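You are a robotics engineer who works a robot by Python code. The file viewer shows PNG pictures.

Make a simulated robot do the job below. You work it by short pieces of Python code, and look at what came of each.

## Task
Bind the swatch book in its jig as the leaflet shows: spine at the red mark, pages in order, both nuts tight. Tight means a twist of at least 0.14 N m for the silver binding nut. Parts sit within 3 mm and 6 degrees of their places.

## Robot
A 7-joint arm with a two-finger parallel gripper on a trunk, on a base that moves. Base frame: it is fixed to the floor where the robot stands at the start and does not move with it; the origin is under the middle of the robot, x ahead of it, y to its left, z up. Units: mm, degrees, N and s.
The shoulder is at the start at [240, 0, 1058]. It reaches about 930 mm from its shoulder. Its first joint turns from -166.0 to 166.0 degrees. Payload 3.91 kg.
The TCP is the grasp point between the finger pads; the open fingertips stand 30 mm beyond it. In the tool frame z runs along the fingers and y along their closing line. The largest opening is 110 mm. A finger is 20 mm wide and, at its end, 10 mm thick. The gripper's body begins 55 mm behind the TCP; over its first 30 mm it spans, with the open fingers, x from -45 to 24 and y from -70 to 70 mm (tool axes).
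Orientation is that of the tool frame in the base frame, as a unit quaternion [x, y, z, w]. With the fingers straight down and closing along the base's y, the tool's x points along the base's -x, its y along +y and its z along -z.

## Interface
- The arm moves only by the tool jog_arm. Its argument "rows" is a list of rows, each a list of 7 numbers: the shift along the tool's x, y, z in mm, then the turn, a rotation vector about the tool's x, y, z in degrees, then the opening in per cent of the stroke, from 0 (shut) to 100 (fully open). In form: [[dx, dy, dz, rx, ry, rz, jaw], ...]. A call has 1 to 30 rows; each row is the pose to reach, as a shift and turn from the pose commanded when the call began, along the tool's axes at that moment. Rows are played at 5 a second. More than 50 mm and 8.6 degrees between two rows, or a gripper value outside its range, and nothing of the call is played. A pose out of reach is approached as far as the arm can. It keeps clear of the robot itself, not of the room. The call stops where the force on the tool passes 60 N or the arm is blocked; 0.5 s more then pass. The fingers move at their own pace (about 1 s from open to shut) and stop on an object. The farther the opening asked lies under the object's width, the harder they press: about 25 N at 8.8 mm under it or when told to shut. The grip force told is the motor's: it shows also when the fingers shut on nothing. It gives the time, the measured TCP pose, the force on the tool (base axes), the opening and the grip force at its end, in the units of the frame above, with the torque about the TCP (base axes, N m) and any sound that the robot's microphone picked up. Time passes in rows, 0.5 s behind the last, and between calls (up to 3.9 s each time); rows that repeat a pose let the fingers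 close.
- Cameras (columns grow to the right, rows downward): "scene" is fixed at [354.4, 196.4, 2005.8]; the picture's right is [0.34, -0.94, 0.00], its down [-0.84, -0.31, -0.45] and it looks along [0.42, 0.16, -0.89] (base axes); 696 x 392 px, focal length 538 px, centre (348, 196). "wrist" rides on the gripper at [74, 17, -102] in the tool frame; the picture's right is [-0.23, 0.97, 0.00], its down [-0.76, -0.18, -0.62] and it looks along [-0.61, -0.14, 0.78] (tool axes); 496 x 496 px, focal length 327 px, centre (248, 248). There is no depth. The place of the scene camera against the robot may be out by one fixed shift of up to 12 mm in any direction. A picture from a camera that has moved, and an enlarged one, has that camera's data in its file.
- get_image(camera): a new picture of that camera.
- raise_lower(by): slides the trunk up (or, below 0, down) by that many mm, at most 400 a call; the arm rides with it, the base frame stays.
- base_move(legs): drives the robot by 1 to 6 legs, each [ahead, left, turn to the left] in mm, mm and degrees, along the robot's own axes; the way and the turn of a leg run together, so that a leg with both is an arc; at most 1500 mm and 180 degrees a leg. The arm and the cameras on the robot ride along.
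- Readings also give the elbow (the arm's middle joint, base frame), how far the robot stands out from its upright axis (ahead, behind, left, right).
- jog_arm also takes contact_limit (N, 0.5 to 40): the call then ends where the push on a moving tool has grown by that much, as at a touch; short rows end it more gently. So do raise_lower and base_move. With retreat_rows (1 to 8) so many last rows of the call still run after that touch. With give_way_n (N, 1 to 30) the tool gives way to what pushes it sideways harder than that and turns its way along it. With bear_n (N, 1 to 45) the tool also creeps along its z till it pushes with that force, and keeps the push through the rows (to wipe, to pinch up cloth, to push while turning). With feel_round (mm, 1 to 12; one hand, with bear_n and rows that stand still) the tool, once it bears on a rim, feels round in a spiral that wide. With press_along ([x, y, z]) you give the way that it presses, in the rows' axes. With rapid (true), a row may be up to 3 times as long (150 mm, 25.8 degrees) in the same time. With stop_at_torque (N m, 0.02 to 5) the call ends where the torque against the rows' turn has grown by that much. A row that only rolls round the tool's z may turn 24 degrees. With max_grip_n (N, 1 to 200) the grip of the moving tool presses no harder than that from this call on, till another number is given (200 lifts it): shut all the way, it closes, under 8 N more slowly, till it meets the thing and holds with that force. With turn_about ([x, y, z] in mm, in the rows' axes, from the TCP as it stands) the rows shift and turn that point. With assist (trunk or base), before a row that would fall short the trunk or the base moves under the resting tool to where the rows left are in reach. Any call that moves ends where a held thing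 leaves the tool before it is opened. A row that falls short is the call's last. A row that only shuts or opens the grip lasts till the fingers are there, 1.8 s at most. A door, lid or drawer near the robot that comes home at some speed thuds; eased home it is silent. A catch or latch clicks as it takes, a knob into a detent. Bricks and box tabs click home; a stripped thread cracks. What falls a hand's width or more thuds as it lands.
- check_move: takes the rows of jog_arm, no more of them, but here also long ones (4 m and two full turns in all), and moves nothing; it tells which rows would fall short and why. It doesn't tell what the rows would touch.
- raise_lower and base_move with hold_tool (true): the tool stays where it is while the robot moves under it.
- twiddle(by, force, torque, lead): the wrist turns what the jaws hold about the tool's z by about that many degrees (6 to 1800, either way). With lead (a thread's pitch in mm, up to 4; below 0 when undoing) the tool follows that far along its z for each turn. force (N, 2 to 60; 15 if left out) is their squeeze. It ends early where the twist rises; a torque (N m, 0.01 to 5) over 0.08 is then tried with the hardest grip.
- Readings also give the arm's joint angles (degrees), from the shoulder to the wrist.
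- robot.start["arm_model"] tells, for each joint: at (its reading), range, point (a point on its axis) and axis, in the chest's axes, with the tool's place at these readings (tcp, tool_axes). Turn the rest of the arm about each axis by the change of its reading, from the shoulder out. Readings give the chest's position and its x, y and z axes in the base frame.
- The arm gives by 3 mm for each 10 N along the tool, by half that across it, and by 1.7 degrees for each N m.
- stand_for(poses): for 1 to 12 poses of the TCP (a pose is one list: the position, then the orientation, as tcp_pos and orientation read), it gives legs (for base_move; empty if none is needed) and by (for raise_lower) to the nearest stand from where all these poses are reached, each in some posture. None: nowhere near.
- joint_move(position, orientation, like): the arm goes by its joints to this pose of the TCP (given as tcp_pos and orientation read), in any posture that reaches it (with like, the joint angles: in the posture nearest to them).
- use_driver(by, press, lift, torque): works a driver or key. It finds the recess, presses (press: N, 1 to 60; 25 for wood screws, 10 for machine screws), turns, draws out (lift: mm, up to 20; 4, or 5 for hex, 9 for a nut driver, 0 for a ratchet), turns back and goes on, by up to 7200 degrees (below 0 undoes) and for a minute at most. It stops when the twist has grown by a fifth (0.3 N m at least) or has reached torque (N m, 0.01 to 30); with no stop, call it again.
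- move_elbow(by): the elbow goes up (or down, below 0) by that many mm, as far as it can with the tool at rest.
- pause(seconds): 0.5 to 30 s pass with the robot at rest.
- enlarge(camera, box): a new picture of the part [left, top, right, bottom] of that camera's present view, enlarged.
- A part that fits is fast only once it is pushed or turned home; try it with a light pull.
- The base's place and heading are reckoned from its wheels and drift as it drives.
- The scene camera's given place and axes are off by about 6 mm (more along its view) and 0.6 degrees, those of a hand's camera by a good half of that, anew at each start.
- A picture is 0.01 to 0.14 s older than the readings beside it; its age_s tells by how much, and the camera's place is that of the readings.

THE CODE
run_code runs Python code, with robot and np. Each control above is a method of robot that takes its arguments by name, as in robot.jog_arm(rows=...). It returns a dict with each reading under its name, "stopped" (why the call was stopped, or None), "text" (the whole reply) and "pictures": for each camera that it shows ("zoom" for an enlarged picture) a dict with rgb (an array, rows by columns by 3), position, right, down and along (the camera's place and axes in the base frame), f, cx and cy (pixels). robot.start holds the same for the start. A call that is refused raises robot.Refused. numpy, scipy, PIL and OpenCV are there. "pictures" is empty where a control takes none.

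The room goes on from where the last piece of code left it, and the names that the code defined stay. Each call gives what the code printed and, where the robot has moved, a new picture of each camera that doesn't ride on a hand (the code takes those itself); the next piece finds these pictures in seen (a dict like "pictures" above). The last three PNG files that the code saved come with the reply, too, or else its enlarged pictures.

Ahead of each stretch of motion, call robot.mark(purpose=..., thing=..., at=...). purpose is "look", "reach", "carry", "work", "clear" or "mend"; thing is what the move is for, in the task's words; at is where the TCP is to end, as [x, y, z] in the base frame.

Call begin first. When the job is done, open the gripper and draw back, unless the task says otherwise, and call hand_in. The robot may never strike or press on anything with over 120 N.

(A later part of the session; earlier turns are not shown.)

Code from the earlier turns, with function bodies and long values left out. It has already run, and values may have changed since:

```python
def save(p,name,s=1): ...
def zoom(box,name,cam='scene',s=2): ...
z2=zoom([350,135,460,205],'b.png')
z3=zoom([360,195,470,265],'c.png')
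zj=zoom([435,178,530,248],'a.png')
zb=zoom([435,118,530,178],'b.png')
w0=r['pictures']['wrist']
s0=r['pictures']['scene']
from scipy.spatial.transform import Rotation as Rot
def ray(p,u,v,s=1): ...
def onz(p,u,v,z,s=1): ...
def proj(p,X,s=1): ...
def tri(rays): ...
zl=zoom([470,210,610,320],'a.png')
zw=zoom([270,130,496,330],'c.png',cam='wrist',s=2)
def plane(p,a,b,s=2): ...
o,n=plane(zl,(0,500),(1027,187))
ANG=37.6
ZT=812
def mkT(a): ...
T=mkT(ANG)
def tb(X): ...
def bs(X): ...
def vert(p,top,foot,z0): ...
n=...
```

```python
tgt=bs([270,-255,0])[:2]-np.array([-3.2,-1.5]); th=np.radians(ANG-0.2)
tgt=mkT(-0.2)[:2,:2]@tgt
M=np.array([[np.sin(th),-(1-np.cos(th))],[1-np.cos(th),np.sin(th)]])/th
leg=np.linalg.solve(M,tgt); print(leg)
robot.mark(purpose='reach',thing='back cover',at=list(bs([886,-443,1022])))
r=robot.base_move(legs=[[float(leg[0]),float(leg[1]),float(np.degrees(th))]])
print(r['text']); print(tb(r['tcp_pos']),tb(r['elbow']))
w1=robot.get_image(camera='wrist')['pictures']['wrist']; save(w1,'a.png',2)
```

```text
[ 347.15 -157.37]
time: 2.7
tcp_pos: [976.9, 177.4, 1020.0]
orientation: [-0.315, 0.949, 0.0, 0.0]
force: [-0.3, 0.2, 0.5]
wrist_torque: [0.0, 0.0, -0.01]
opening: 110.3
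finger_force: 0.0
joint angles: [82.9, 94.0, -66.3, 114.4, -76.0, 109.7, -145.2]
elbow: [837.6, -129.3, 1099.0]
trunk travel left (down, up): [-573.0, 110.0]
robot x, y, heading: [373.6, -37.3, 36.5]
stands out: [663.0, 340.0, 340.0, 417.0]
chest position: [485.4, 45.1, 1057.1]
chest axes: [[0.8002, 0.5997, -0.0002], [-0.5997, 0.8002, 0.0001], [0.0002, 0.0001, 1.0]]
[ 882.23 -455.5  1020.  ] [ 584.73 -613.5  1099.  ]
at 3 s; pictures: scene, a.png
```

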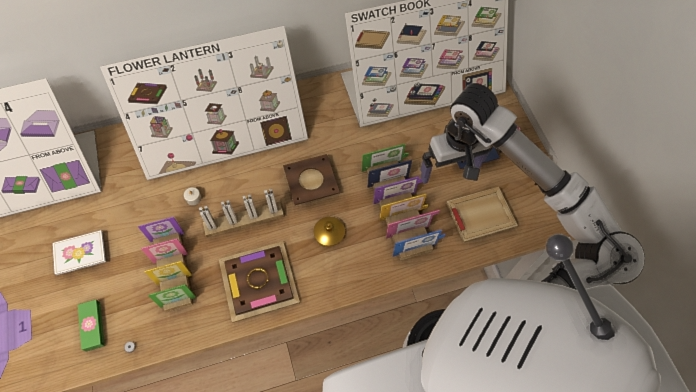

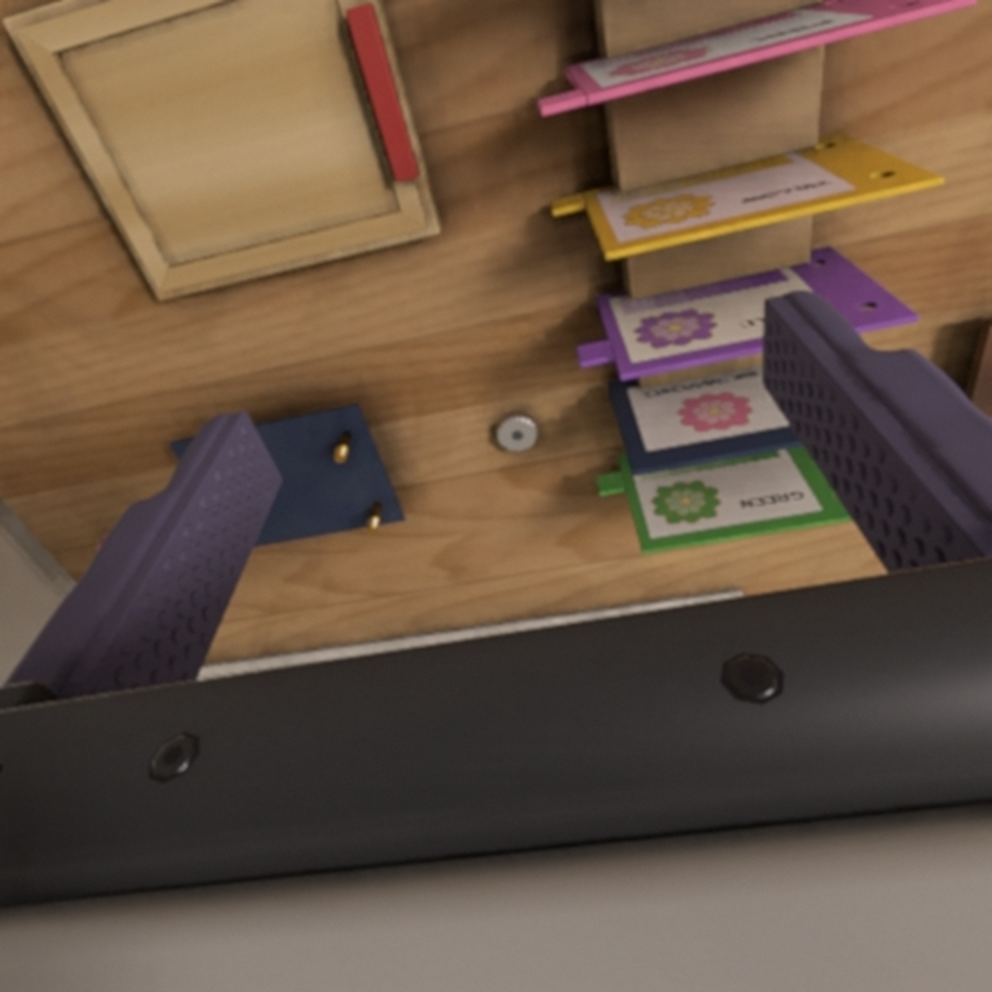

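```python
last=r
def pose(r): return np.array(r['tcp_pos'],float), Rot.from_quat(r['orientation']).as_matrix()
PICS={}
def wz(name,box,fn=None,s=2):
    r=robot.enlarge(camera='wrist',box=[float(b) for b in box]); p=r['pictures']['zoom']; p['pose']=pose(last); PICS[name]=p
    if fn: save(p,fn,s)
    return p
w1['pose']=pose(last); PICS['w1']=w1
wz('1jig',[0,0,230,230],'a.png'); wz('1cov',[130,160,280,310],'b.png'); wz('1rack',[256,0,496,240],'c.png')
print({k:v for k,v in PICS['1jig'].items() if k!='rgb'})
print(last['tcp_pos'],last['orientation'])
P,R=pose(last); print(R.T@(w1['position']-P), R.T@w1['right'],R.T@w1['down'],R.T@w1['along'])
P,R=pose(robot.start); print(R.T@(w0['position']-P), R.T@w0['right'],R.T@w0['down'],R.T@w0['along'])
```

```text
{'position': array([ 906.9,  147.9, 1122.1]), 'right': array([-0.4 ,  0.92,  0.  ]), 'down': array([0.72, 0.31, 0.62]), 'along': array([ 0.57,  0.25, -0.78]), 'f': 705.7, 'cx': 534.8, 'cy': 534.8, 'age_s': 0.043, 'pose': (array([ 976.9,  177.4, 1020. ]), array([[-0.8, -0.6,  0. ],
       [-0.6,  0.8,  0. ],
       [-0. ,  0. , -1. ]]))}
[976.9, 177.4, 1020.0] [-0.315, 0.949, 0.0, 0.0]
[  73.75   18.21 -102.1 ] [-0.23  0.97 -0.  ] [-0.76 -0.18 -0.62] [-0.61 -0.14  0.78]
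[  74.06   18.25 -101.1 ] [-0.23  0.97  0.  ] [-0.76 -0.18 -0.62] [-0.61 -0.14  0.78]
at 3 s; pictures: a.png, b.png, c.png
```

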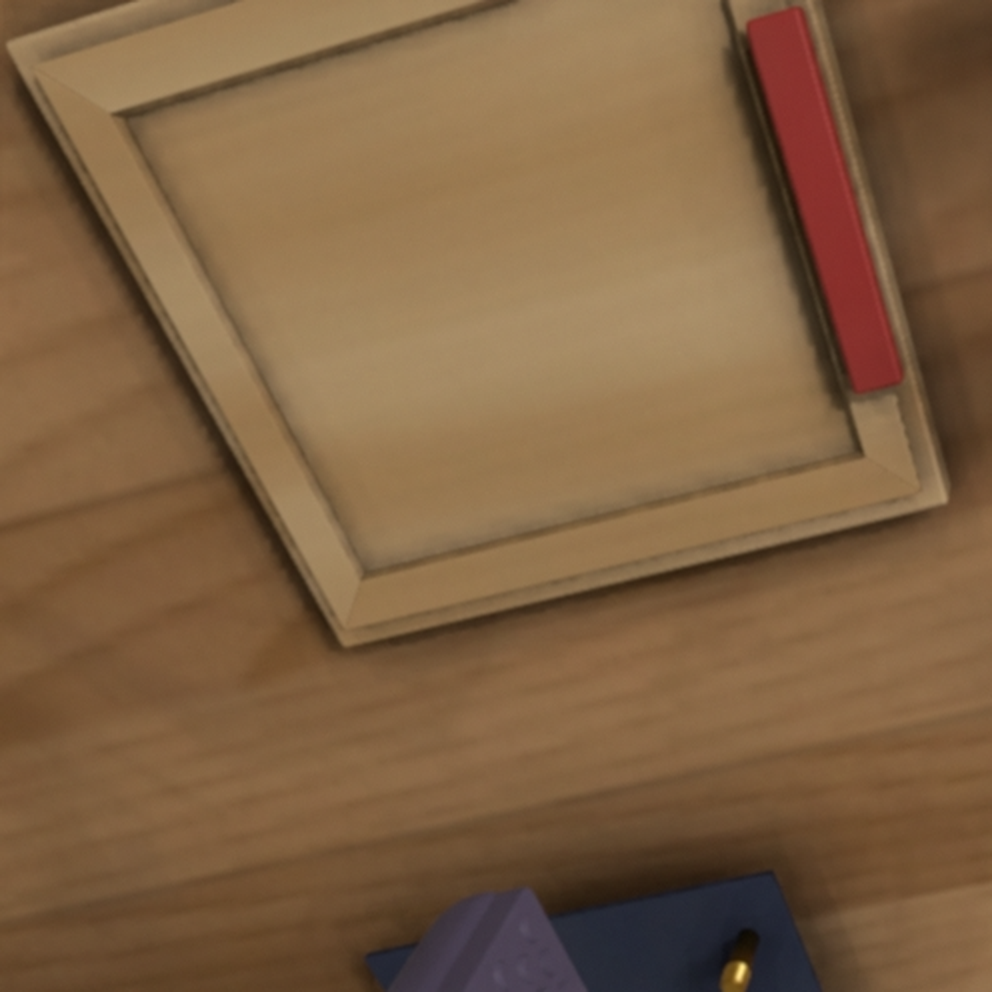

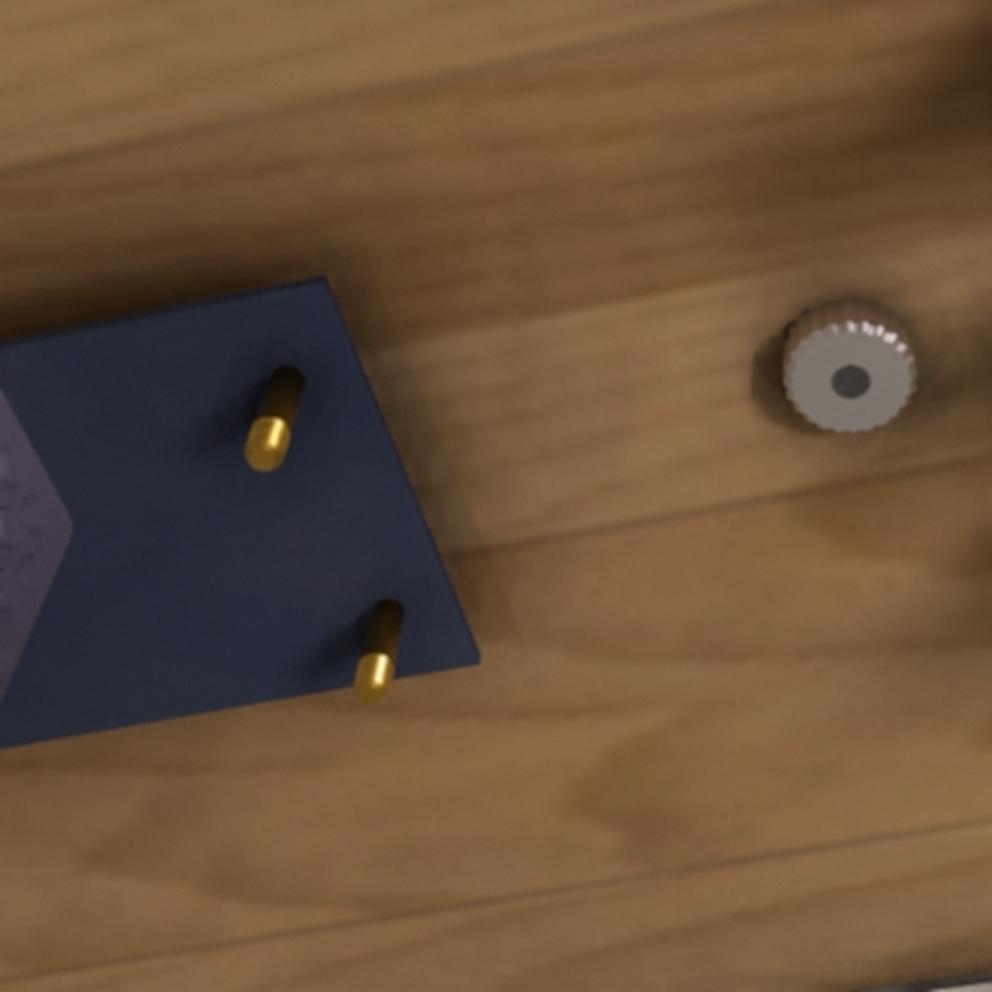

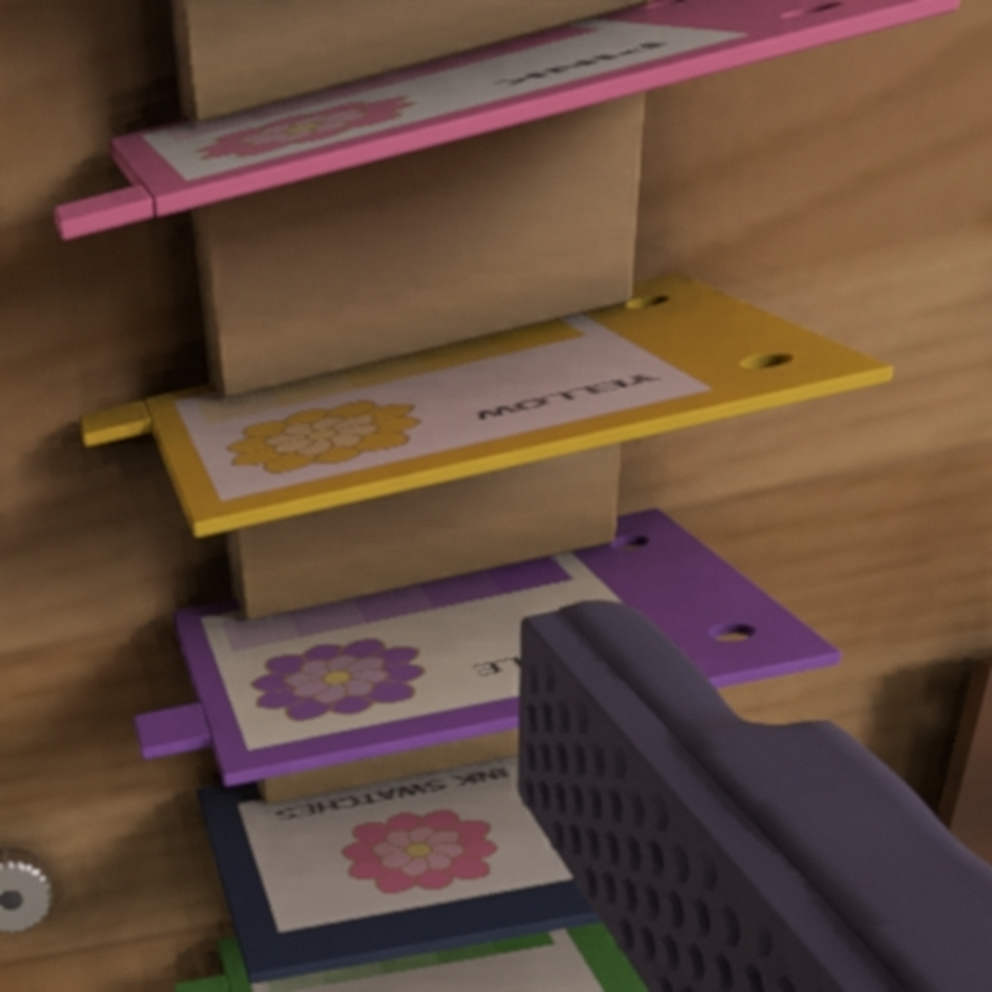

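```python
p=PICS['1cov']
print('cover',tb(onz(p,325,283,ZT+3,2)),tb(onz(p,480,663,ZT+3,2)),tb(onz(PICS['1jig'],367,957,ZT+3,2)))
print('posts',[tb(x) for x in vert(p,(263,458),(288,382),ZT+3)],[tb(x) for x in vert(p,(372,690),(389,612),ZT+3)])
print('nut',tb(onz(p,851,382,ZT+10,2)))
p=PICS['1jig']
print('pocket',[tb(onz(p,*uv,ZT+13,2)) for uv in [(115,114),(362,578),(864,455)]])
p=PICS['1rack']
print('yellow',[tb(x) for x in vert(p,(890,366),(683,275),ZT)],[tb(x) for x in vert(p,(196,523),(145,399),ZT)])
print('purple',[tb(x) for x in vert(p,(838,652),(655,508),ZT)],[tb(x) for x in vert(p,(224,773),(177,613),ZT)])
from scipy.spatial.transform import Slerp
def Rt(yaw=0,tilt=0):
    # table frame: tool x=+V, y=+U, z down; tilt>0 leans the hand's body to +U; yaw ccw
    R0=np.array([[0,1,0],[1,0,0],[0,0,-1.]])
    return T@Rot.from_euler('z',yaw,degrees=True).as_matrix()@Rot.from_euler('y',tilt,degrees=True).as_matrix()@R0
cmdP,cmdR=pose(last); cmdJ=110.
def mkrows(wps,v=40,w=8,P0=None,R0=None,J0=None,blend=0,ease=True):
    # wps: list of (P base, R, jaw mm)
    P0=cmdP if P0 is None else P0; R0=cmdR if R0 is None else R0; J0=cmdJ if J0 is None else J0
    Ps=[P0]+[np.array(x[0],float) for x in wps]; Rs=[R0]+[x[1] for x in wps]; Js=[J0]+[x[2] for x in wps]
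    L=[max(np.linalg.norm(Ps[i+1]-Ps[i])/v,np.degrees(Rot.from_matrix(Rs[i].T@Rs[i+1]).magnitude())/w,1e-3) for i in range(len(wps))]
    S=np.concatenate([[0],np.cumsum(L)]); sl=Slerp(S,Rot.from_matrix(np.array(Rs)))
    if ease and S[-1]>1.5:
        n=int(np.ceil(S[-1]+1)); wgt=np.ones(n); wgt[0]=0.55; wgt[-1]=0.45
    else:
        n=max(1,int(np.ceil(S[-1]-1e-6))); wgt=np.ones(n)
    ss=np.cumsum(wgt)/wgt.sum()*S[-1]; ss[-1]=S[-1]
    rows=[]
    for s in ss:
        h=min(blend,s,S[-1]-s); q=np.linspace(s-h,s+h,9)
        P=np.array([np.interp(q,S,[x[k] for x in Ps]).mean() for k in range(3)]); R=sl([min(s,S[-1])])[0].as_matrix(); J=np.interp(s,S,Js)
        rows.append([*(R0.T@(P-P0)),*np.degrees(Rot.from_matrix(R0.T@R).as_rotvec()),float(np.clip(J/1.1,0,100))])
    return [[float(a) for a in r_] for r_ in rows]
def status(r):
    P,R=pose(r); e=np.degrees(Rot.from_matrix(T.T@R@Rt().T@T).as_rotvec())
    print('t',r['time'],'tcp',tb(P),'rot',e,'open',r['opening'],'grip',r['finger_force'],'F',tb(r['force']),'M',tb(r['wrist_torque']),'stopped',r['stopped'])
    print('   joints',r['joint angles'],'elbow',tb(r['elbow']),'chest z',r['chest position'][2],'meas-cmd',tb(P-cmdP), r.get('sound',''))
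def go(wps,hold=0,v=40,w=8,blend=0.6,ease=True,**kw):
    global cmdP,cmdR,cmdJ,last
    rows=mkrows(wps,v,w,blend=blend,ease=ease); rows+= [rows[-1]]*hold
    r=robot.jog_arm(rows=rows,**kw); last=r
    if r['stopped']:
        cmdP,cmdR=pose(r); cmdJ=wps[-1][2]; print(r['text'])
    else:
        cmdP,cmdR,cmdJ=np.array(wps[-1][0],float),wps[-1][1],wps[-1][2]
    status(r); 
    ex=[l for l in r['text'].split('\n') if l.split(':')[0] not in robot.start]
    if ex: print('   ',ex)
    return r
def chk(wps,**kw):
    rows=mkrows(wps,v=100,w=15,ease=False); print(robot.check_move(rows=rows)['text'])
chk([(bs([1004,-549,900]),Rt(),80),(bs([1004,-549,850]),Rt(),80),(bs([829,-493,870]),Rt(),80),(bs([792,-350,900]),Rt(),80),(bs([792,-350,980]),Rt(),80),(bs([970,-560,890]),Rt(0,30),80)])
```

```text
cover [ 967.37 -552.16  815.  ] [1051.14 -554.15  815.  ] [ 965.08 -664.18  815.  ]
posts [array([ 983.94, -565.31,  815.  ]), array([ 983.9 , -565.36,  837.26])] [array([1035.41, -566.34,  815.  ]), array([1035.45, -566.28,  836.6 ])]
nut [1002.37 -472.18  822.  ]
pocket [array([ 790.75, -603.58,  825.  ]), array([ 873.82, -605.82,  825.  ]), array([ 876.  , -495.13,  825.  ])]
yellow [array([ 894.23, -307.35,  812.  ]), array([ 893.92, -307.14,  890.27])] [array([ 891.17, -417.3 ,  812.  ]), array([ 891.11, -417.03,  892.33])]
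purple [array([ 941.45, -309.79,  812.  ]), array([ 941.08, -309.39,  892.62])] [array([ 939.67, -417.59,  812.  ]), array([ 939.76, -418.23,  890.69])]
every row is in reach
at 3 s; pictures: scene
```

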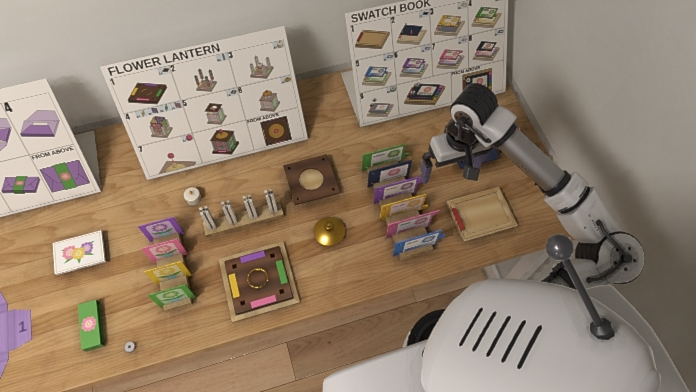

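```python
ANG=36.3
Pc=bs([1009,-565,915]); T=mkT(ANG); print(tb(Pc))
robot.mark(purpose='reach',thing='back cover',at=list(Pc))
r=go([(Pc,Rt(),84)])
def wpic(name,fn=None):
    p=robot.get_image(camera='wrist')['pictures']['wrist']; p['pose']=pose(last); PICS[name]=p
    P,R=p['pose']; print('cam in tool',R.T@(p['position']-P))
    if fn: save(p,fn,2)
    return p
wpic('w2','a.png')
```

```text
[1021.56 -541.96  915.  ]
t 6.5 tcp [1021.33 -541.17  916.6 ] rot [-0.1  -0.05  0.06] open 83.8 grip 0.1 F [0.11 0.66 0.3 ] M [-0.01  0.02  0.01] stopped None
   joints [72.7, 101.0, -92.9, 83.7, -78.8, 88.3, -78.8] elbow [ 663.38 -575.77 1126.  ] chest z 1056.8 meas-cmd [-0.23  0.79  1.6 ] 
    ["joints allow a turn about the tool's z of: [260.0, -90.0]"]
cam in tool [  74.24   17.75 -101.82]
at 6 s; pictures: scene, a.png
```

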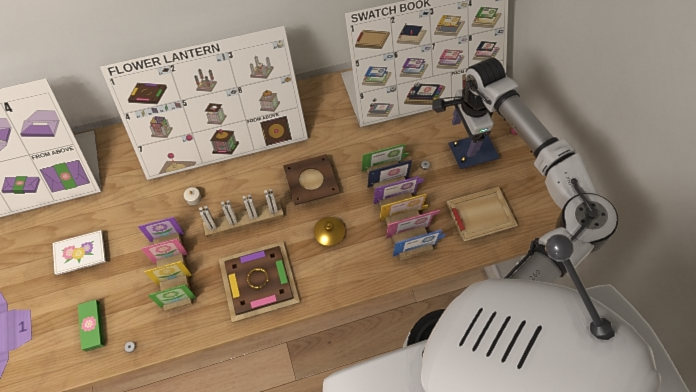

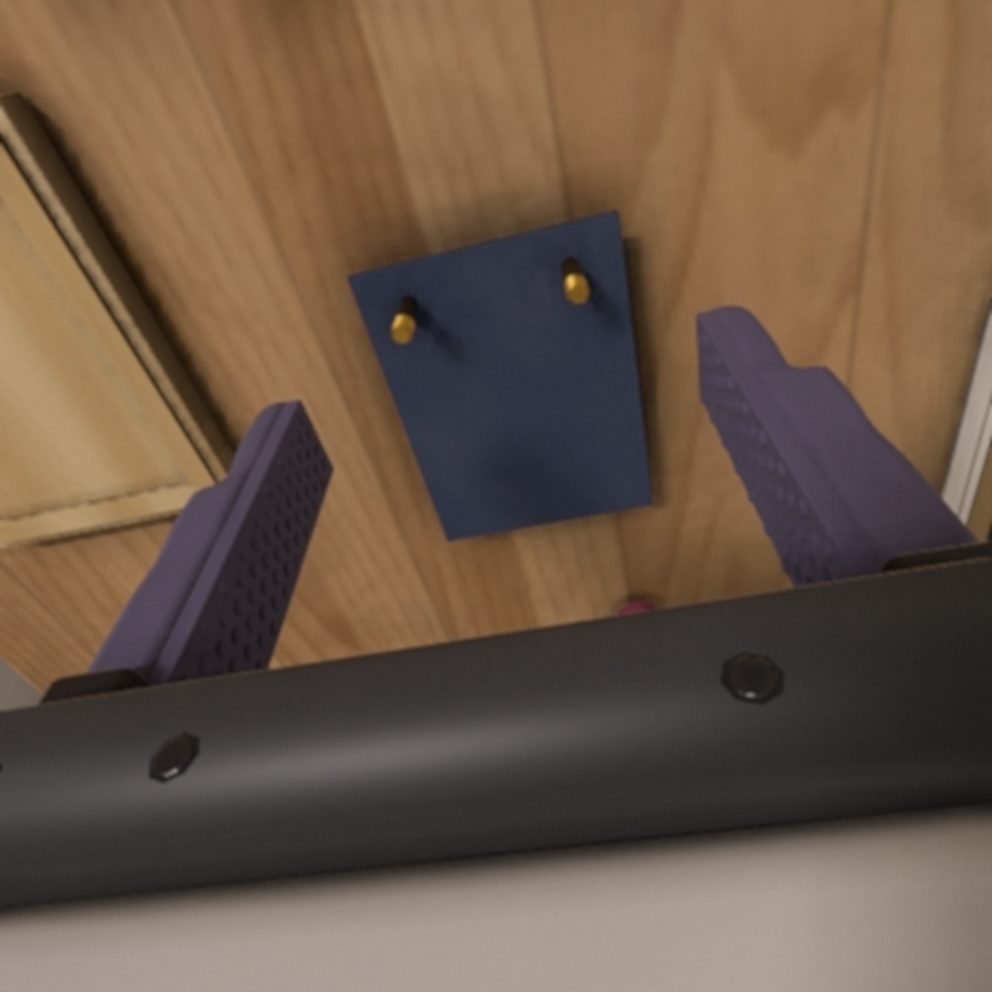

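```python
wz('2cov',[160,95,345,280],'a.png'); wz('2L',[100,170,200,270],'b.png'); wz('2R',[315,130,415,230],'c.png')
r=robot.pause(seconds=0.5) if False else None
```

```text
at 6 s; pictures: a.png, b.png, c.png
```

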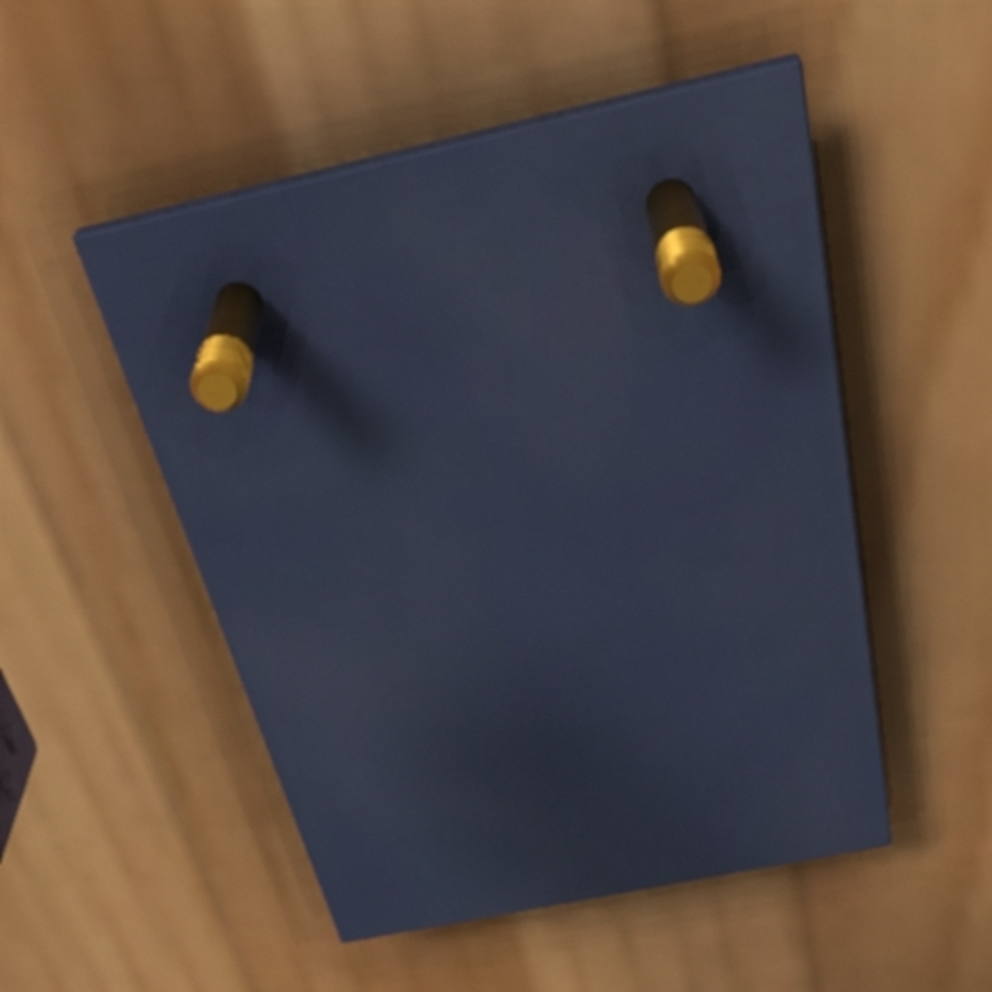

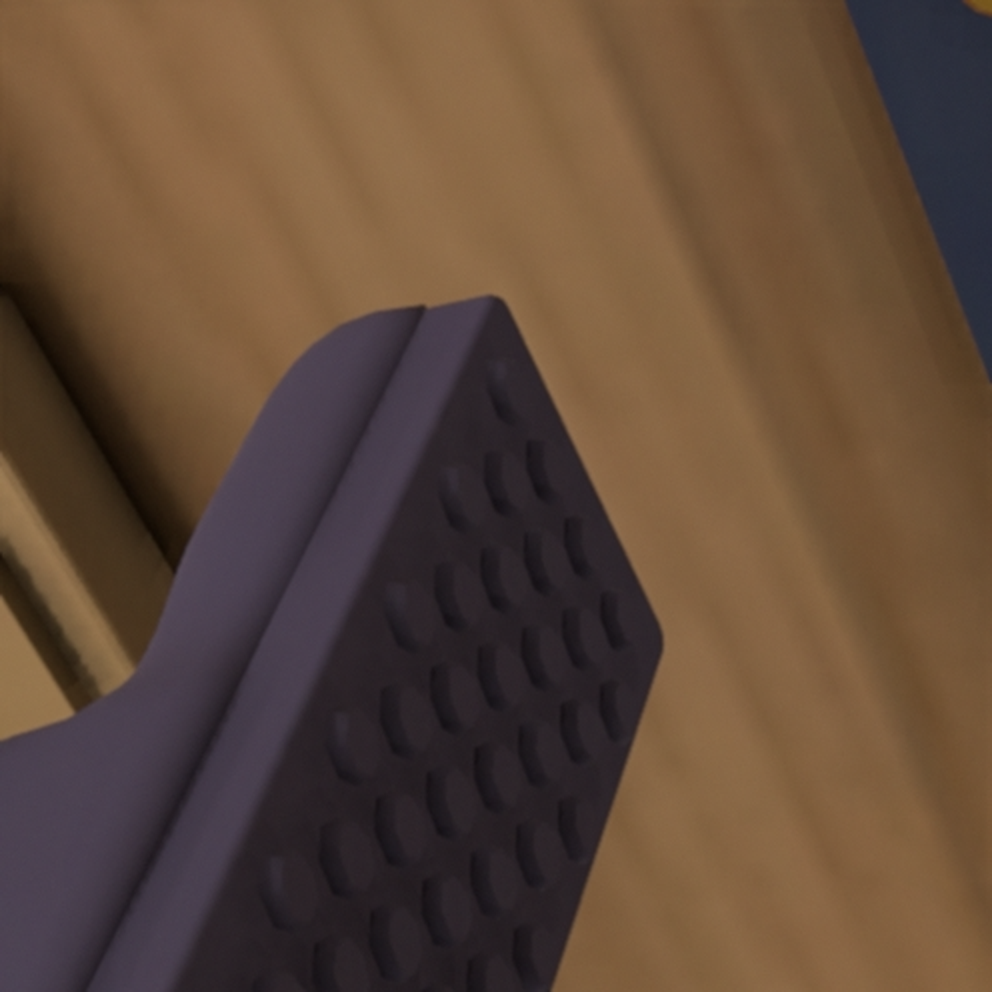

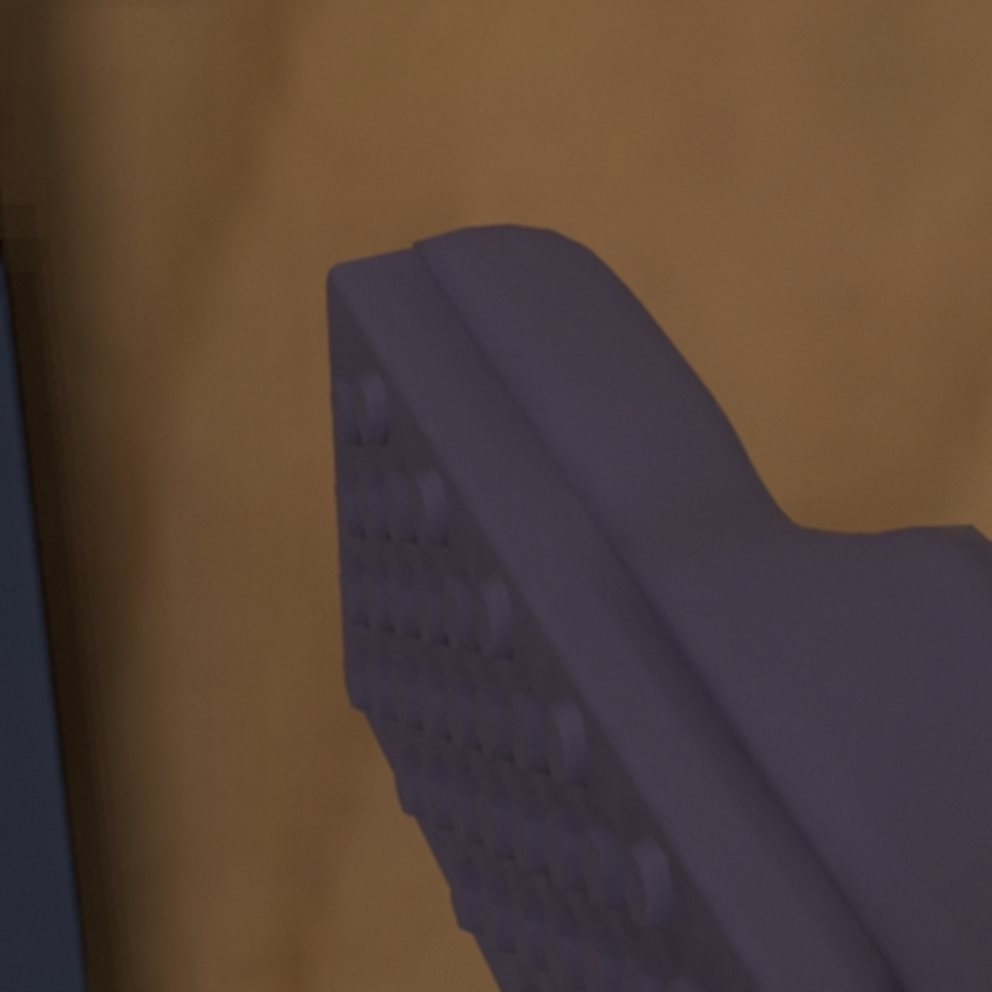

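```python
from scipy.optimize import least_squares
PICS.update({'sb':zb,'sj':zj,'s2':z2,'s3':z3})
OBS=[] # (point, pic, u, v) in 2x pixels
def ob(pic,**kw):
    for k,uv in kw.items(): OBS.append((k,pic,uv[0],uv[1]))
ob('sb',cFL=(248,324),cFR=(753,189),cNR=(921,522),cNL=(404,663),pF=(355,311),pN=(453,520))
ob('1cov',cNL=(326,284),cFL=(480,663),pN=(263,458),pF=(372,690),nut1=(851,382))
ob('1jig',cNR=(367,958),jNR=(115,114),jFR=(362,578),jFL=(864,455),oNR=(6,44),oFR=(344,647),oFL=(947,503))
ob('2cov',cNL=(74,239),cFL=(801,61),cFR=(891,844),cNR=(342,942),pN=(217,392),pF=(691,284))
ob('sj',jFL=(383,290),jFR=(849,160),jNR=(1012,490),jNL=(530,629),oFL=(299,259),oFR=(877,97),oNR=(1090,531),oNL=(493,710))
ob('s2',nut1=(927,328),puTL=(360,601),puTR=(855,471),puBL=(343,776),puH=(413,625))
ob('s3',yeTL=(324,127),yeBL=(301,294),yeH=(374,150),piTR=(907,190),piTab=(972,175))
ob('1rack',yeTL=(890,366),yeBL=(683,275),yeH=(767,360),puTL=(838,652),puTR=(224,773),puBL=(655,508),puH=(733,632),piTR=(154,198),piTab=(60,223))
for k in ['cNL','cFL','cNR','pN','pF']:
    X,e=tri([ray(PICS[pc],u,v,2) for n,pc,u,v in OBS if n==k and not pc.startswith('s')]); print(k,tb(X),np.array(e))
def intool(p,u,v,z=None,y=None):
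    o,d=ray(p,u,v,2);P,R=p['pose'];o=R.T@(o-P);d=R.T@d
    return o+d*((z-o[2])/d[2] if z is not None else (y-o[1])/d[1])
for pc,uv,y in [('2L',(500,292),-41.9),('2L',(666,640),-41.9),('2R',(326,268),41.9),('2R',(346,700),41.9)]:
    print(pc,intool(PICS[pc],*uv,z=30),intool(PICS[pc],*uv,y=y))
```

```text
cNL [ 977.84 -528.4   818.81] [0.17 0.17]
cFL [1061.69 -528.84  817.11] [0.52 0.52]
cNR [ 978.2  -639.82  819.21] [0.5 0.5]
pN [ 993.72 -540.72  841.57] [0.25 0.25]
pF [1045.41 -541.09  839.8 ] [0.14 0.14]
2L [ 10.1  -43.43  30.  ] [ 11.71 -41.9   26.7 ]
2L [-10.43 -43.49  30.  ] [ -8.22 -41.9   26.57]
2R [10.14 45.98 30.  ] [19.41 41.9  10.94]
2R [-11.47  45.98  30.  ] [ 0.92 41.9  10.94]
at 6 s; pictures: none, as the robot has not moved
```

```python
FOBS=[('2L',(500,292),1,-1,83.8),('2L',(666,640),-1,-1,83.8),('2R',(326,268),1,1,83.8),('2R',(346,700),-1,1,83.8),
('1rack',(521,618),1,1,110.3),('1rack',(521,801),-1,1,110.3),('1cov',(74,530),-1,-1,110.3),('1jig',(528,886),1,-1,110.3)]
HOR=[['cNL','cFL','cNR','cFR'],['pN','pF'],['jNR','jFR','jFL','jNL'],['oNR','oFR','oFL','oNL'],['yeTL','puTL','puTR','piTR','piTab'],['yeBL','puBL']]
EXTRA=[]
def corr(p,c):
    # corrected camera; c: 3 shift (mm), 3 rot (deg) in the camera's own axes
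    A=np.array([p['right'],p['down'],p['along']]).T; U_,_,V_=np.linalg.svd(A); A=U_@V_
    B=A@Rot.from_rotvec(np.radians(c[3:6])).as_matrix()
    q=dict(p); q['position']=p['position']+A@c[:3]; q['right'],q['down'],q['along']=B.T; return q
def BA(verbose=True):
    global CW,CS,PT,FG
    names=sorted({o[0] for o in OBS if sum(1 for q in OBS if q[0]==o[0])>1})
    views=sorted({tuple(np.round(PICS[o[1]]['position'],1)) for o in OBS if not o[1].startswith('s')})
    X0=[tri([ray(PICS[pc],u,v,2) for n,pc,u,v in OBS if n==k])[0] for k in names]
    nv=len(views)
    x0=np.concatenate([np.zeros(12),[10,1,30],np.zeros(6*nv),np.ravel(X0)])
    def res(x,show=False):
        cw,cs,fg=x[:6],x[6:12],x[12:15]; dv=x[15:15+6*nv].reshape(-1,6); X=dict(zip(names,x[15+6*nv:].reshape(-1,3)))
        out=[cw[:3]/3,cw[3:]/0.35,cs[:3]/20,cs[3:]/1.5,[(fg[0]-10)/0.5,(fg[1]-0.7)/1,(fg[2]-30)/0.5],(dv/np.array([.3,.3,.3,.05,.05,.05])).ravel()]
        cams={}
        for n,pc,u,v in OBS:
            if n not in X: continue
            if pc not in cams:
                p=PICS[pc]; cams[pc]=corr(p,cs) if pc.startswith('s') else corr(p,cw+dv[views.index(tuple(np.round(p['position'],1)))])
            e=(proj(cams[pc],X[n],2)-[u,v])/2.0; out.append(e)
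            if show and np.abs(e).max()>1.5: print('res',n,pc,e*2)
        for pc,uv,sx,sy,op in FOBS:
            p=PICS[pc];P,R=p['pose']; q=corr(p,cw); 
            Xf=p['position']+R@(np.array([sx*fg[0],sy*(op/2+fg[1]),fg[2]])-CAM0)
            e=(proj(q,Xf,2)-uv)/(p['f']/327*1.2); out.append(e)
            if show and np.abs(e).max()>1.5: print('fres',pc,e)
        for h in HOR:
            z=np.array([X[k][2] for k in h if k in X]); out.append((z-z.mean())/0.2)
        for f in EXTRA: out.append(np.atleast_1d(f(X)))
        return np.concatenate([np.ravel(o) for o in out])
    s=least_squares(res,x0); x=s.x; res(x,verbose)
    C=np.linalg.inv(s.jac.T@s.jac); sd=np.sqrt(np.diag(C))
    CW,CS,FG=x[:6],x[6:12],x[12:15]; PT=dict(zip(names,x[15+6*nv:].reshape(-1,3)))
    if verbose:
        print('cost',s.cost,'CW',CW,sd[:6],'\nCS',CS,'FG',FG)
        for i,k in enumerate(names): print(k,tb(PT[k]),sd[15+6*nv+3*i:18+6*nv+3*i])
CAM0=np.array([74.05,17.9,-101.7])
BA()
print(np.linalg.norm(PT['pN']-PT['pF']),np.linalg.norm(PT['cNL']-PT['cFL']),np.linalg.norm(PT['cNL']-PT['cNR']),np.linalg.norm(PT['puTL']-PT['puTR']),np.linalg.norm(PT['puTL']-PT['puBL']))
```

```text
fres 2R [ 0.73 -1.73]
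fres 1rack [-1.74  0.16]
cost 17.654613128461374 CW [-1.42 -0.97  6.56  0.01 -0.05 -0.06] [0.42 0.53 1.12 0.16 0.14 0.1 ] 
CS [-2.28  7.03 18.34  0.76  0.75  0.48] FG [10.05  0.88 29.83]
cFL [1058.38 -528.64  819.55] [0.54 0.51 1.3 ]
cFR [1059.01 -637.47  819.58] [0.81 0.69 1.29]
cNL [ 977.5  -528.87  819.54] [0.42 0.46 1.25]
cNR [ 977.88 -637.55  819.61] [0.55 0.74 1.28]
jFL [ 890.32 -478.2   817.32] [0.86 0.51 2.48]
jFR [ 890.68 -589.25  817.32] [1.19 0.97 2.48]
jNR [ 807.06 -589.32  817.31] [0.82 1.34 2.47]
nut1 [1017.71 -452.07  813.26] [1.6  0.82 2.96]
oFL [ 903.45 -464.46  815.51] [0.86 0.49 2.42]
oFR [ 904.1  -602.33  815.51] [1.26 0.97 2.43]
oNR [ 793.99 -602.24  815.52] [0.79 1.46 2.41]
pF [1042.75 -540.56  841.62] [0.51 0.48 1.19]
pN [ 993.03 -540.76  841.72] [0.42 0.47 1.16]
piTR [ 855.04 -399.71  887.84] [0.63 0.48 1.67]
piTab [ 854.98 -413.63  887.81] [0.61 0.45 1.67]
puBL [ 950.36 -291.23  807.93] [0.87 1.27 2.16]
puH [ 949.57 -302.61  873.46] [0.78 1.21 1.88]
puTL [ 950.44 -290.7   887.79] [0.76 1.26 1.66]
puTR [ 950.32 -399.52  887.84] [0.73 0.69 1.67]
yeBL [ 902.86 -290.66  808.01] [0.93 1.11 2.15]
yeH [ 902.09 -302.58  872.58] [0.81 1.04 1.82]
yeTL [ 902.46 -291.    887.84] [0.82 1.1  1.66]
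49.72631153713519 80.87757358225826 108.67868603201616 108.82051294859939 79.86465668889271
at 6 s; pictures: none, as the robot has not moved
```

```python
ANG=36.5; T=mkT(ANG)
G=(PT['pN']+PT['pF'])/2; G[2]=853
print(tb(G))
robot.mark(purpose='reach',thing='back cover',at=list(G))
r=go([(G+[0,0,25],Rt(),76),(G,Rt(),70)],v=25)
wpic('w3','a.png')
p=corr(PICS['w3'],CW); print(proj(p,[PT['pN'],PT['pF'],PT['cNL'],PT['cFL'],PT['cNR'],PT['cFR']],2))
```

```text
[1015.99 -544.21  853.  ]
t 7.8 tcp [1016.29 -543.27  854.1 ] rot [-0.1  -0.05 -0.09] open 69.3 grip 0.1 F [ 0.8  -0.09  0.1 ] M [-0.01  0.01 -0.01] stopped None
   joints [73.1, 96.6, -97.0, 85.7, -82.9, 83.5, -77.9] elbow [ 657.15 -584.29 1092.4 ] chest z 1056.8 meas-cmd [0.29 0.94 1.1 ] 
    ["joints allow a turn about the tool's z of: [260.0, -90.0]"]
cam in tool [  75.65   16.88 -102.52]
[[388.46 473.16]
 [628.78 426.78]
 [318.67 385.79]
 [681.35 308.23]
 [448.47 672.97]
 [701.11 636.84]]
at 8 s; pictures: scene, a.png
```

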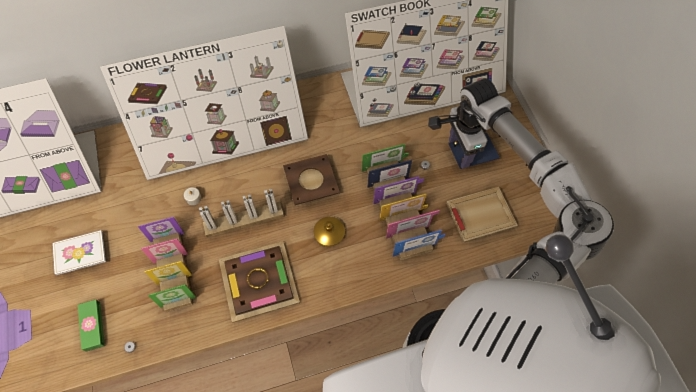

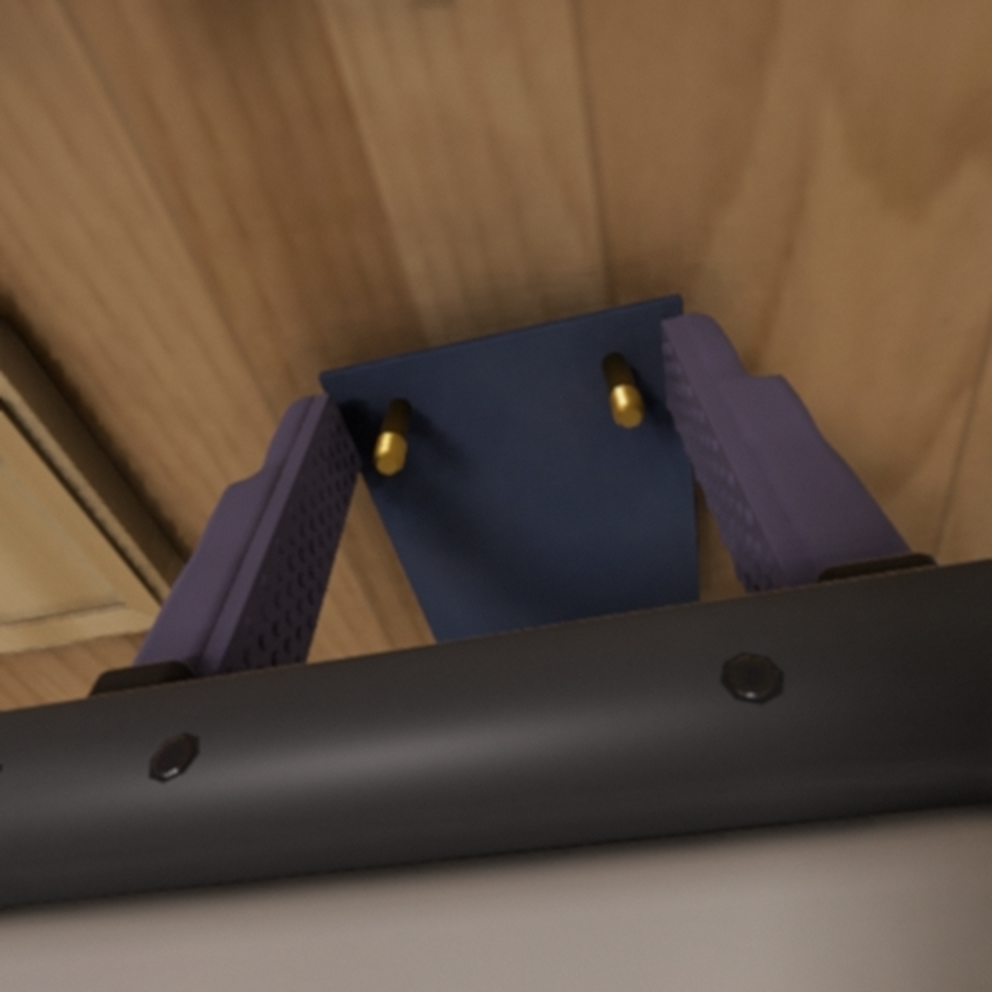

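```python
for i in range(3):
    q=robot.get_image(camera='wrist'); print(q['pictures']['wrist']['position'],q['pictures']['wrist']['along'].tolist(),q['text'],list(q.keys()))
print(PICS['w3']['position'], last['tcp_pos'], last['orientation'])
wz('3cov',[150,120,350,320],'a.png'); print(PICS['3cov']['position'])
```

```text
[1108.6  238.8  956.5] [0.2494, -0.572, -0.7815] taken ['stopped', 'text', 'taken', 'pictures']
[1108.6  238.8  956.5] [0.2494, -0.572, -0.7815] taken ['stopped', 'text', 'taken', 'pictures']
[1108.6  238.8  956.5] [0.2494, -0.572, -0.7815] taken ['stopped', 'text', 'taken', 'pictures']
[1108.6  238.8  956.5] [1140.1, 167.8, 854.1] [0.451, 0.893, 0.0, 0.001]
[1108.6  238.8  956.5]
at 8 s; pictures: a.png
```

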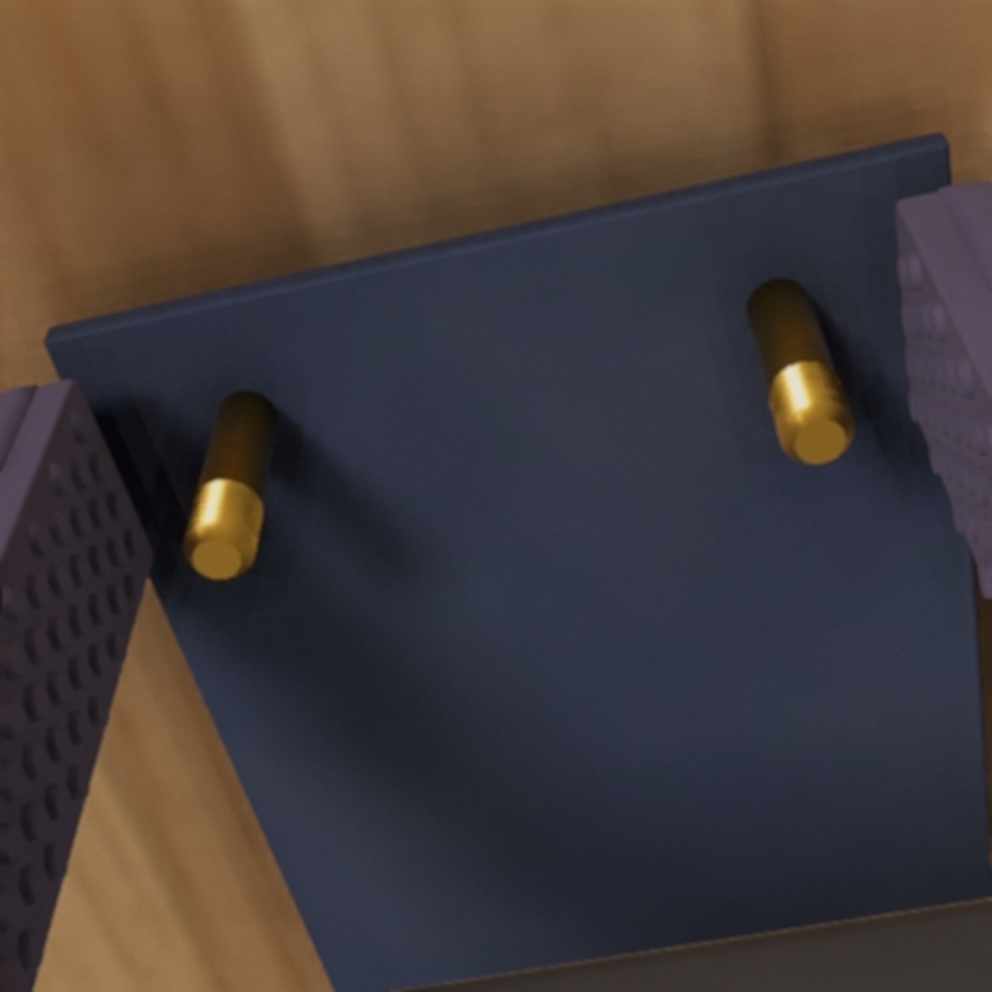

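```python
import inspect
ob('3cov',cNL=(44,344),cFL=(949,146),pN=(217,560),pF=(819,442))
FOBS+=[('3cov',(74,378),1,-1,69.3),('3cov',(153,556),-1,-1,69.3),('3cov',(896,203),1,1,69.3)]
def BA(verbose=True,sp=0.55,sr=0.06):
    global CW,CS,PT,FG,DV
    names=sorted({o[0] for o in OBS if sum(1 for q in OBS if q[0]==o[0])>1})
    views=sorted({tuple(np.round(PICS[o[1]]['position'],1)) for o in OBS if not o[1].startswith('s')})
    X0=[tri([ray(PICS[pc],u,v,2) for n,pc,u,v in OBS if n==k])[0] for k in names]
    nv=len(views)
    x0=np.concatenate([np.zeros(12),[10,1,30],np.zeros(6*nv),np.ravel(X0)])
    def res(x,show=False):
        cw,cs,fg=x[:6],x[6:12],x[12:15]; dv=x[15:15+6*nv].reshape(-1,6); X=dict(zip(names,x[15+6*nv:].reshape(-1,3)))
        out=[cw[:3]/4,cw[3:]/0.35,cs[:3]/20,cs[3:]/1.5,[(fg[0]-10)/0.5,(fg[1]-0.7)/1,(fg[2]-30)/0.5],(dv/np.array([sp]*3+[sr]*3)).ravel()]
        cams={}
        for n,pc,u,v in OBS:
            if n not in X: continue
            if pc not in cams:
                p=PICS[pc]; cams[pc]=corr(p,cs) if pc.startswith('s') else corr(p,cw+dv[views.index(tuple(np.round(p['position'],1)))])
            e=(proj(cams[pc],X[n],2)-[u,v])/2.0; out.append(e)
            if show and np.abs(e).max()>1.5: print('res',n,pc,e*2)
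        for pc,uv,sx,sy,op in FOBS:
            e=(proj(tcam(PICS[pc],cw),np.array([sx*fg[0],sy*(op/2+fg[1]),fg[2]]),2)-uv)/(PICS[pc]['f']/327*1.2); out.append(e)
            if show and np.abs(e).max()>1.5: print('fres',pc,e)
        for h in HOR:
            z=np.array([X[k][2] for k in h if k in X]); out.append((z-z.mean())/0.2)
        for f in EXTRA: out.append(np.atleast_1d(f(X)))
        return np.concatenate([np.ravel(o) for o in out])
    s=least_squares(res,x0); x=s.x; res(x,verbose)
    C=np.linalg.inv(s.jac.T@s.jac); sd=np.sqrt(np.diag(C))
    CW,CS,FG=x[:6],x[6:12],x[12:15]; PT=dict(zip(names,x[15+6*nv:].reshape(-1,3))); DV=dict(zip(views,x[15:15+6*nv].reshape(-1,6)))
    if verbose:
        print('cost',s.cost,'CW',CW,sd[:6],'\nCS',CS,'FG',FG); print(np.array(list(DV.values())))
        for i,k in enumerate(names): print(k,tb(PT[k]),sd[15+6*nv+3*i:18+6*nv+3*i])
As=[PICS[k]['pose'][1].T@np.array([PICS[k]['right'],PICS[k]['down'],PICS[k]['along']]).T for k in ('w1','w2','w3')]+[pose(robot.start)[1].T@np.array([w0['right'],w0['down'],w0['along']]).T]
AC=Rot.from_matrix(np.array(As)).mean().as_matrix(); print([np.degrees(Rot.from_matrix(AC.T@a).as_rotvec()) for a in As], AC.T.tolist())
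CAM0=np.array([74.3,17.45,-101.9])
def tcam(p,cw=None):
    q=dict(p); q['position']=CAM0; q['right'],q['down'],q['along']=AC.T
    return corr(q,CW if cw is None else cw)
BA()
print(np.linalg.norm(PT['pN']-PT['pF']),np.linalg.norm(PT['cNL']-PT['cFL']),np.linalg.norm(PT['cNL']-PT['cNR']),np.linalg.norm(PT['puTL']-PT['puTR']),np.linalg.norm(PT['puTL']-PT['puBL']))
def tz(p,u,v,z): return onz(tcam(p),u,v,z,2)
zt=854-PT['pN'][2]; print(tz(PICS['3cov'],217,560,zt),tz(PICS['3cov'],819,442,zt))
```

```text
[array([ 0.02,  0.04, -0.05]), array([-0.02, -0.03,  0.04]), array([ 0.01,  0.12, -0.1 ]), array([-0.01, -0.13,  0.1 ])] [[-0.2273123795602754, 0.9738218894182153, -9.893726309623263e-05], [-0.7618451864080844, -0.17789543177698475, -0.6228524121328508], [-0.6065649132990432, -0.14150668903912936, 0.7823393527822224]]
fres 2R [ 0.59 -1.54]
cost 18.656871632308928 CW [-1.18 -0.75  6.31  0.09  0.07 -0.08] [0.43 0.51 1.05 0.15 0.15 0.09] 
CS [-1.19  6.04 14.56  0.7   0.64  0.42] FG [10.06  1.14 29.91]
[[ 0.03  0.33 -0.2  -0.02  0.01 -0.01]
 [-0.04  0.56  0.51 -0.02 -0.    0.01]
 [-0.1  -0.75 -0.21  0.04 -0.    0.  ]]
cFL [1057.36 -531.5   818.99] [0.58 0.51 1.22]
cFR [1057.72 -640.61  819.03] [0.84 0.76 1.21]
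cNL [ 976.21 -531.64  819.02] [0.46 0.53 1.18]
cNR [ 976.4  -640.51  819.05] [0.61 0.82 1.2 ]
jFL [ 888.92 -480.66  816.89] [0.91 0.59 2.53]
jFR [ 889.03 -591.94  816.89] [1.25 1.03 2.53]
jNR [ 805.21 -591.89  816.88] [0.89 1.38 2.52]
nut1 [1016.71 -454.67  812.81] [1.64 0.83 2.97]
oFL [ 902.12 -466.9   815.06] [0.91 0.57 2.48]
oFR [ 902.46 -605.07  815.07] [1.32 1.04 2.48]
oNR [ 792.08 -604.82  815.07] [0.87 1.49 2.47]
pF [1041.64 -543.45  841.24] [0.57 0.52 1.14]
pN [ 991.7  -543.53  841.37] [0.46 0.54 1.12]
piTR [ 853.71 -401.98  887.89] [0.68 0.57 1.77]
piTab [ 853.61 -415.94  887.86] [0.67 0.55 1.77]
puBL [ 949.43 -293.26  807.81] [0.84 1.25 2.26]
puH [ 948.67 -304.76  873.48] [0.78 1.19 1.97]
puTL [ 949.58 -292.84  887.85] [0.77 1.24 1.77]
puTR [ 949.19 -401.95  887.88] [0.78 0.72 1.77]
yeBL [ 901.81 -292.6   807.89] [0.88 1.11 2.26]
yeH [ 901.06 -304.65  872.64] [0.8  1.05 1.93]
yeTL [ 901.48 -293.05  887.89] [0.81 1.1  1.77]
49.937966920792164 81.14613695263158 108.8693506095634 109.11587545534609 80.03670427970029
[ -0.34 -23.9   12.63] [-0.15 25.83 12.63]
at 8 s; pictures: none, as the robot has not moved
```

```python
r=go([(G,Rt(),0)],hold=1,max_grip_n=20)
J=bs([846.9,-493.8,866])
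robot.mark(purpose='carry',thing='back cover',at=list(bs([846.9,-493.8,852])))
r=go([(G+[0,0,32],Rt(),0),(J+[0,0,19],Rt(),0),(J,Rt(),0)],v=30)
wpic('w4','a.png'); wz('4jig',[110,90,390,370],'b.png')
```

```text
t 9.2 tcp [1016.33 -543.05  853.9 ] rot [-0.1  -0.05 -0.09] open 55.0 grip 18.4 F [ 0.04 -0.28  0.4 ] M [-0.03  0.03  0.01] stopped None
   joints [73.1, 96.6, -97.0, 85.7, -82.9, 83.5, -77.8] elbow [ 658.13 -585.14 1096.2 ] chest z 1056.8 meas-cmd [0.33 1.16 0.9 ] 
    ['mean force: [0.16, -0.19, 0.04]', "joints allow a turn about the tool's z of: [260.0, -90.0]"]
t 11.4 tcp [ 846.23 -494.69  867.5 ] rot [-0.1  -0.05 -0.09] open 55.0 grip 17.9 F [-0.02  0.14  0.  ] M [-0.06  0.01  0.03] stopped None
   joints [97.7, 100.9, -93.6, 122.6, -82.8, 81.1, -65.7] elbow [ 507.1 -605.5 1120.5] chest z 1056.8 meas-cmd [-0.67 -0.89  1.5 ] 
    ["joints allow a turn about the tool's z of: [170.0, -100.0]"]
cam in tool [  75.88   17.92 -103.52]
at 11 s; pictures: scene, a.png, b.png
```

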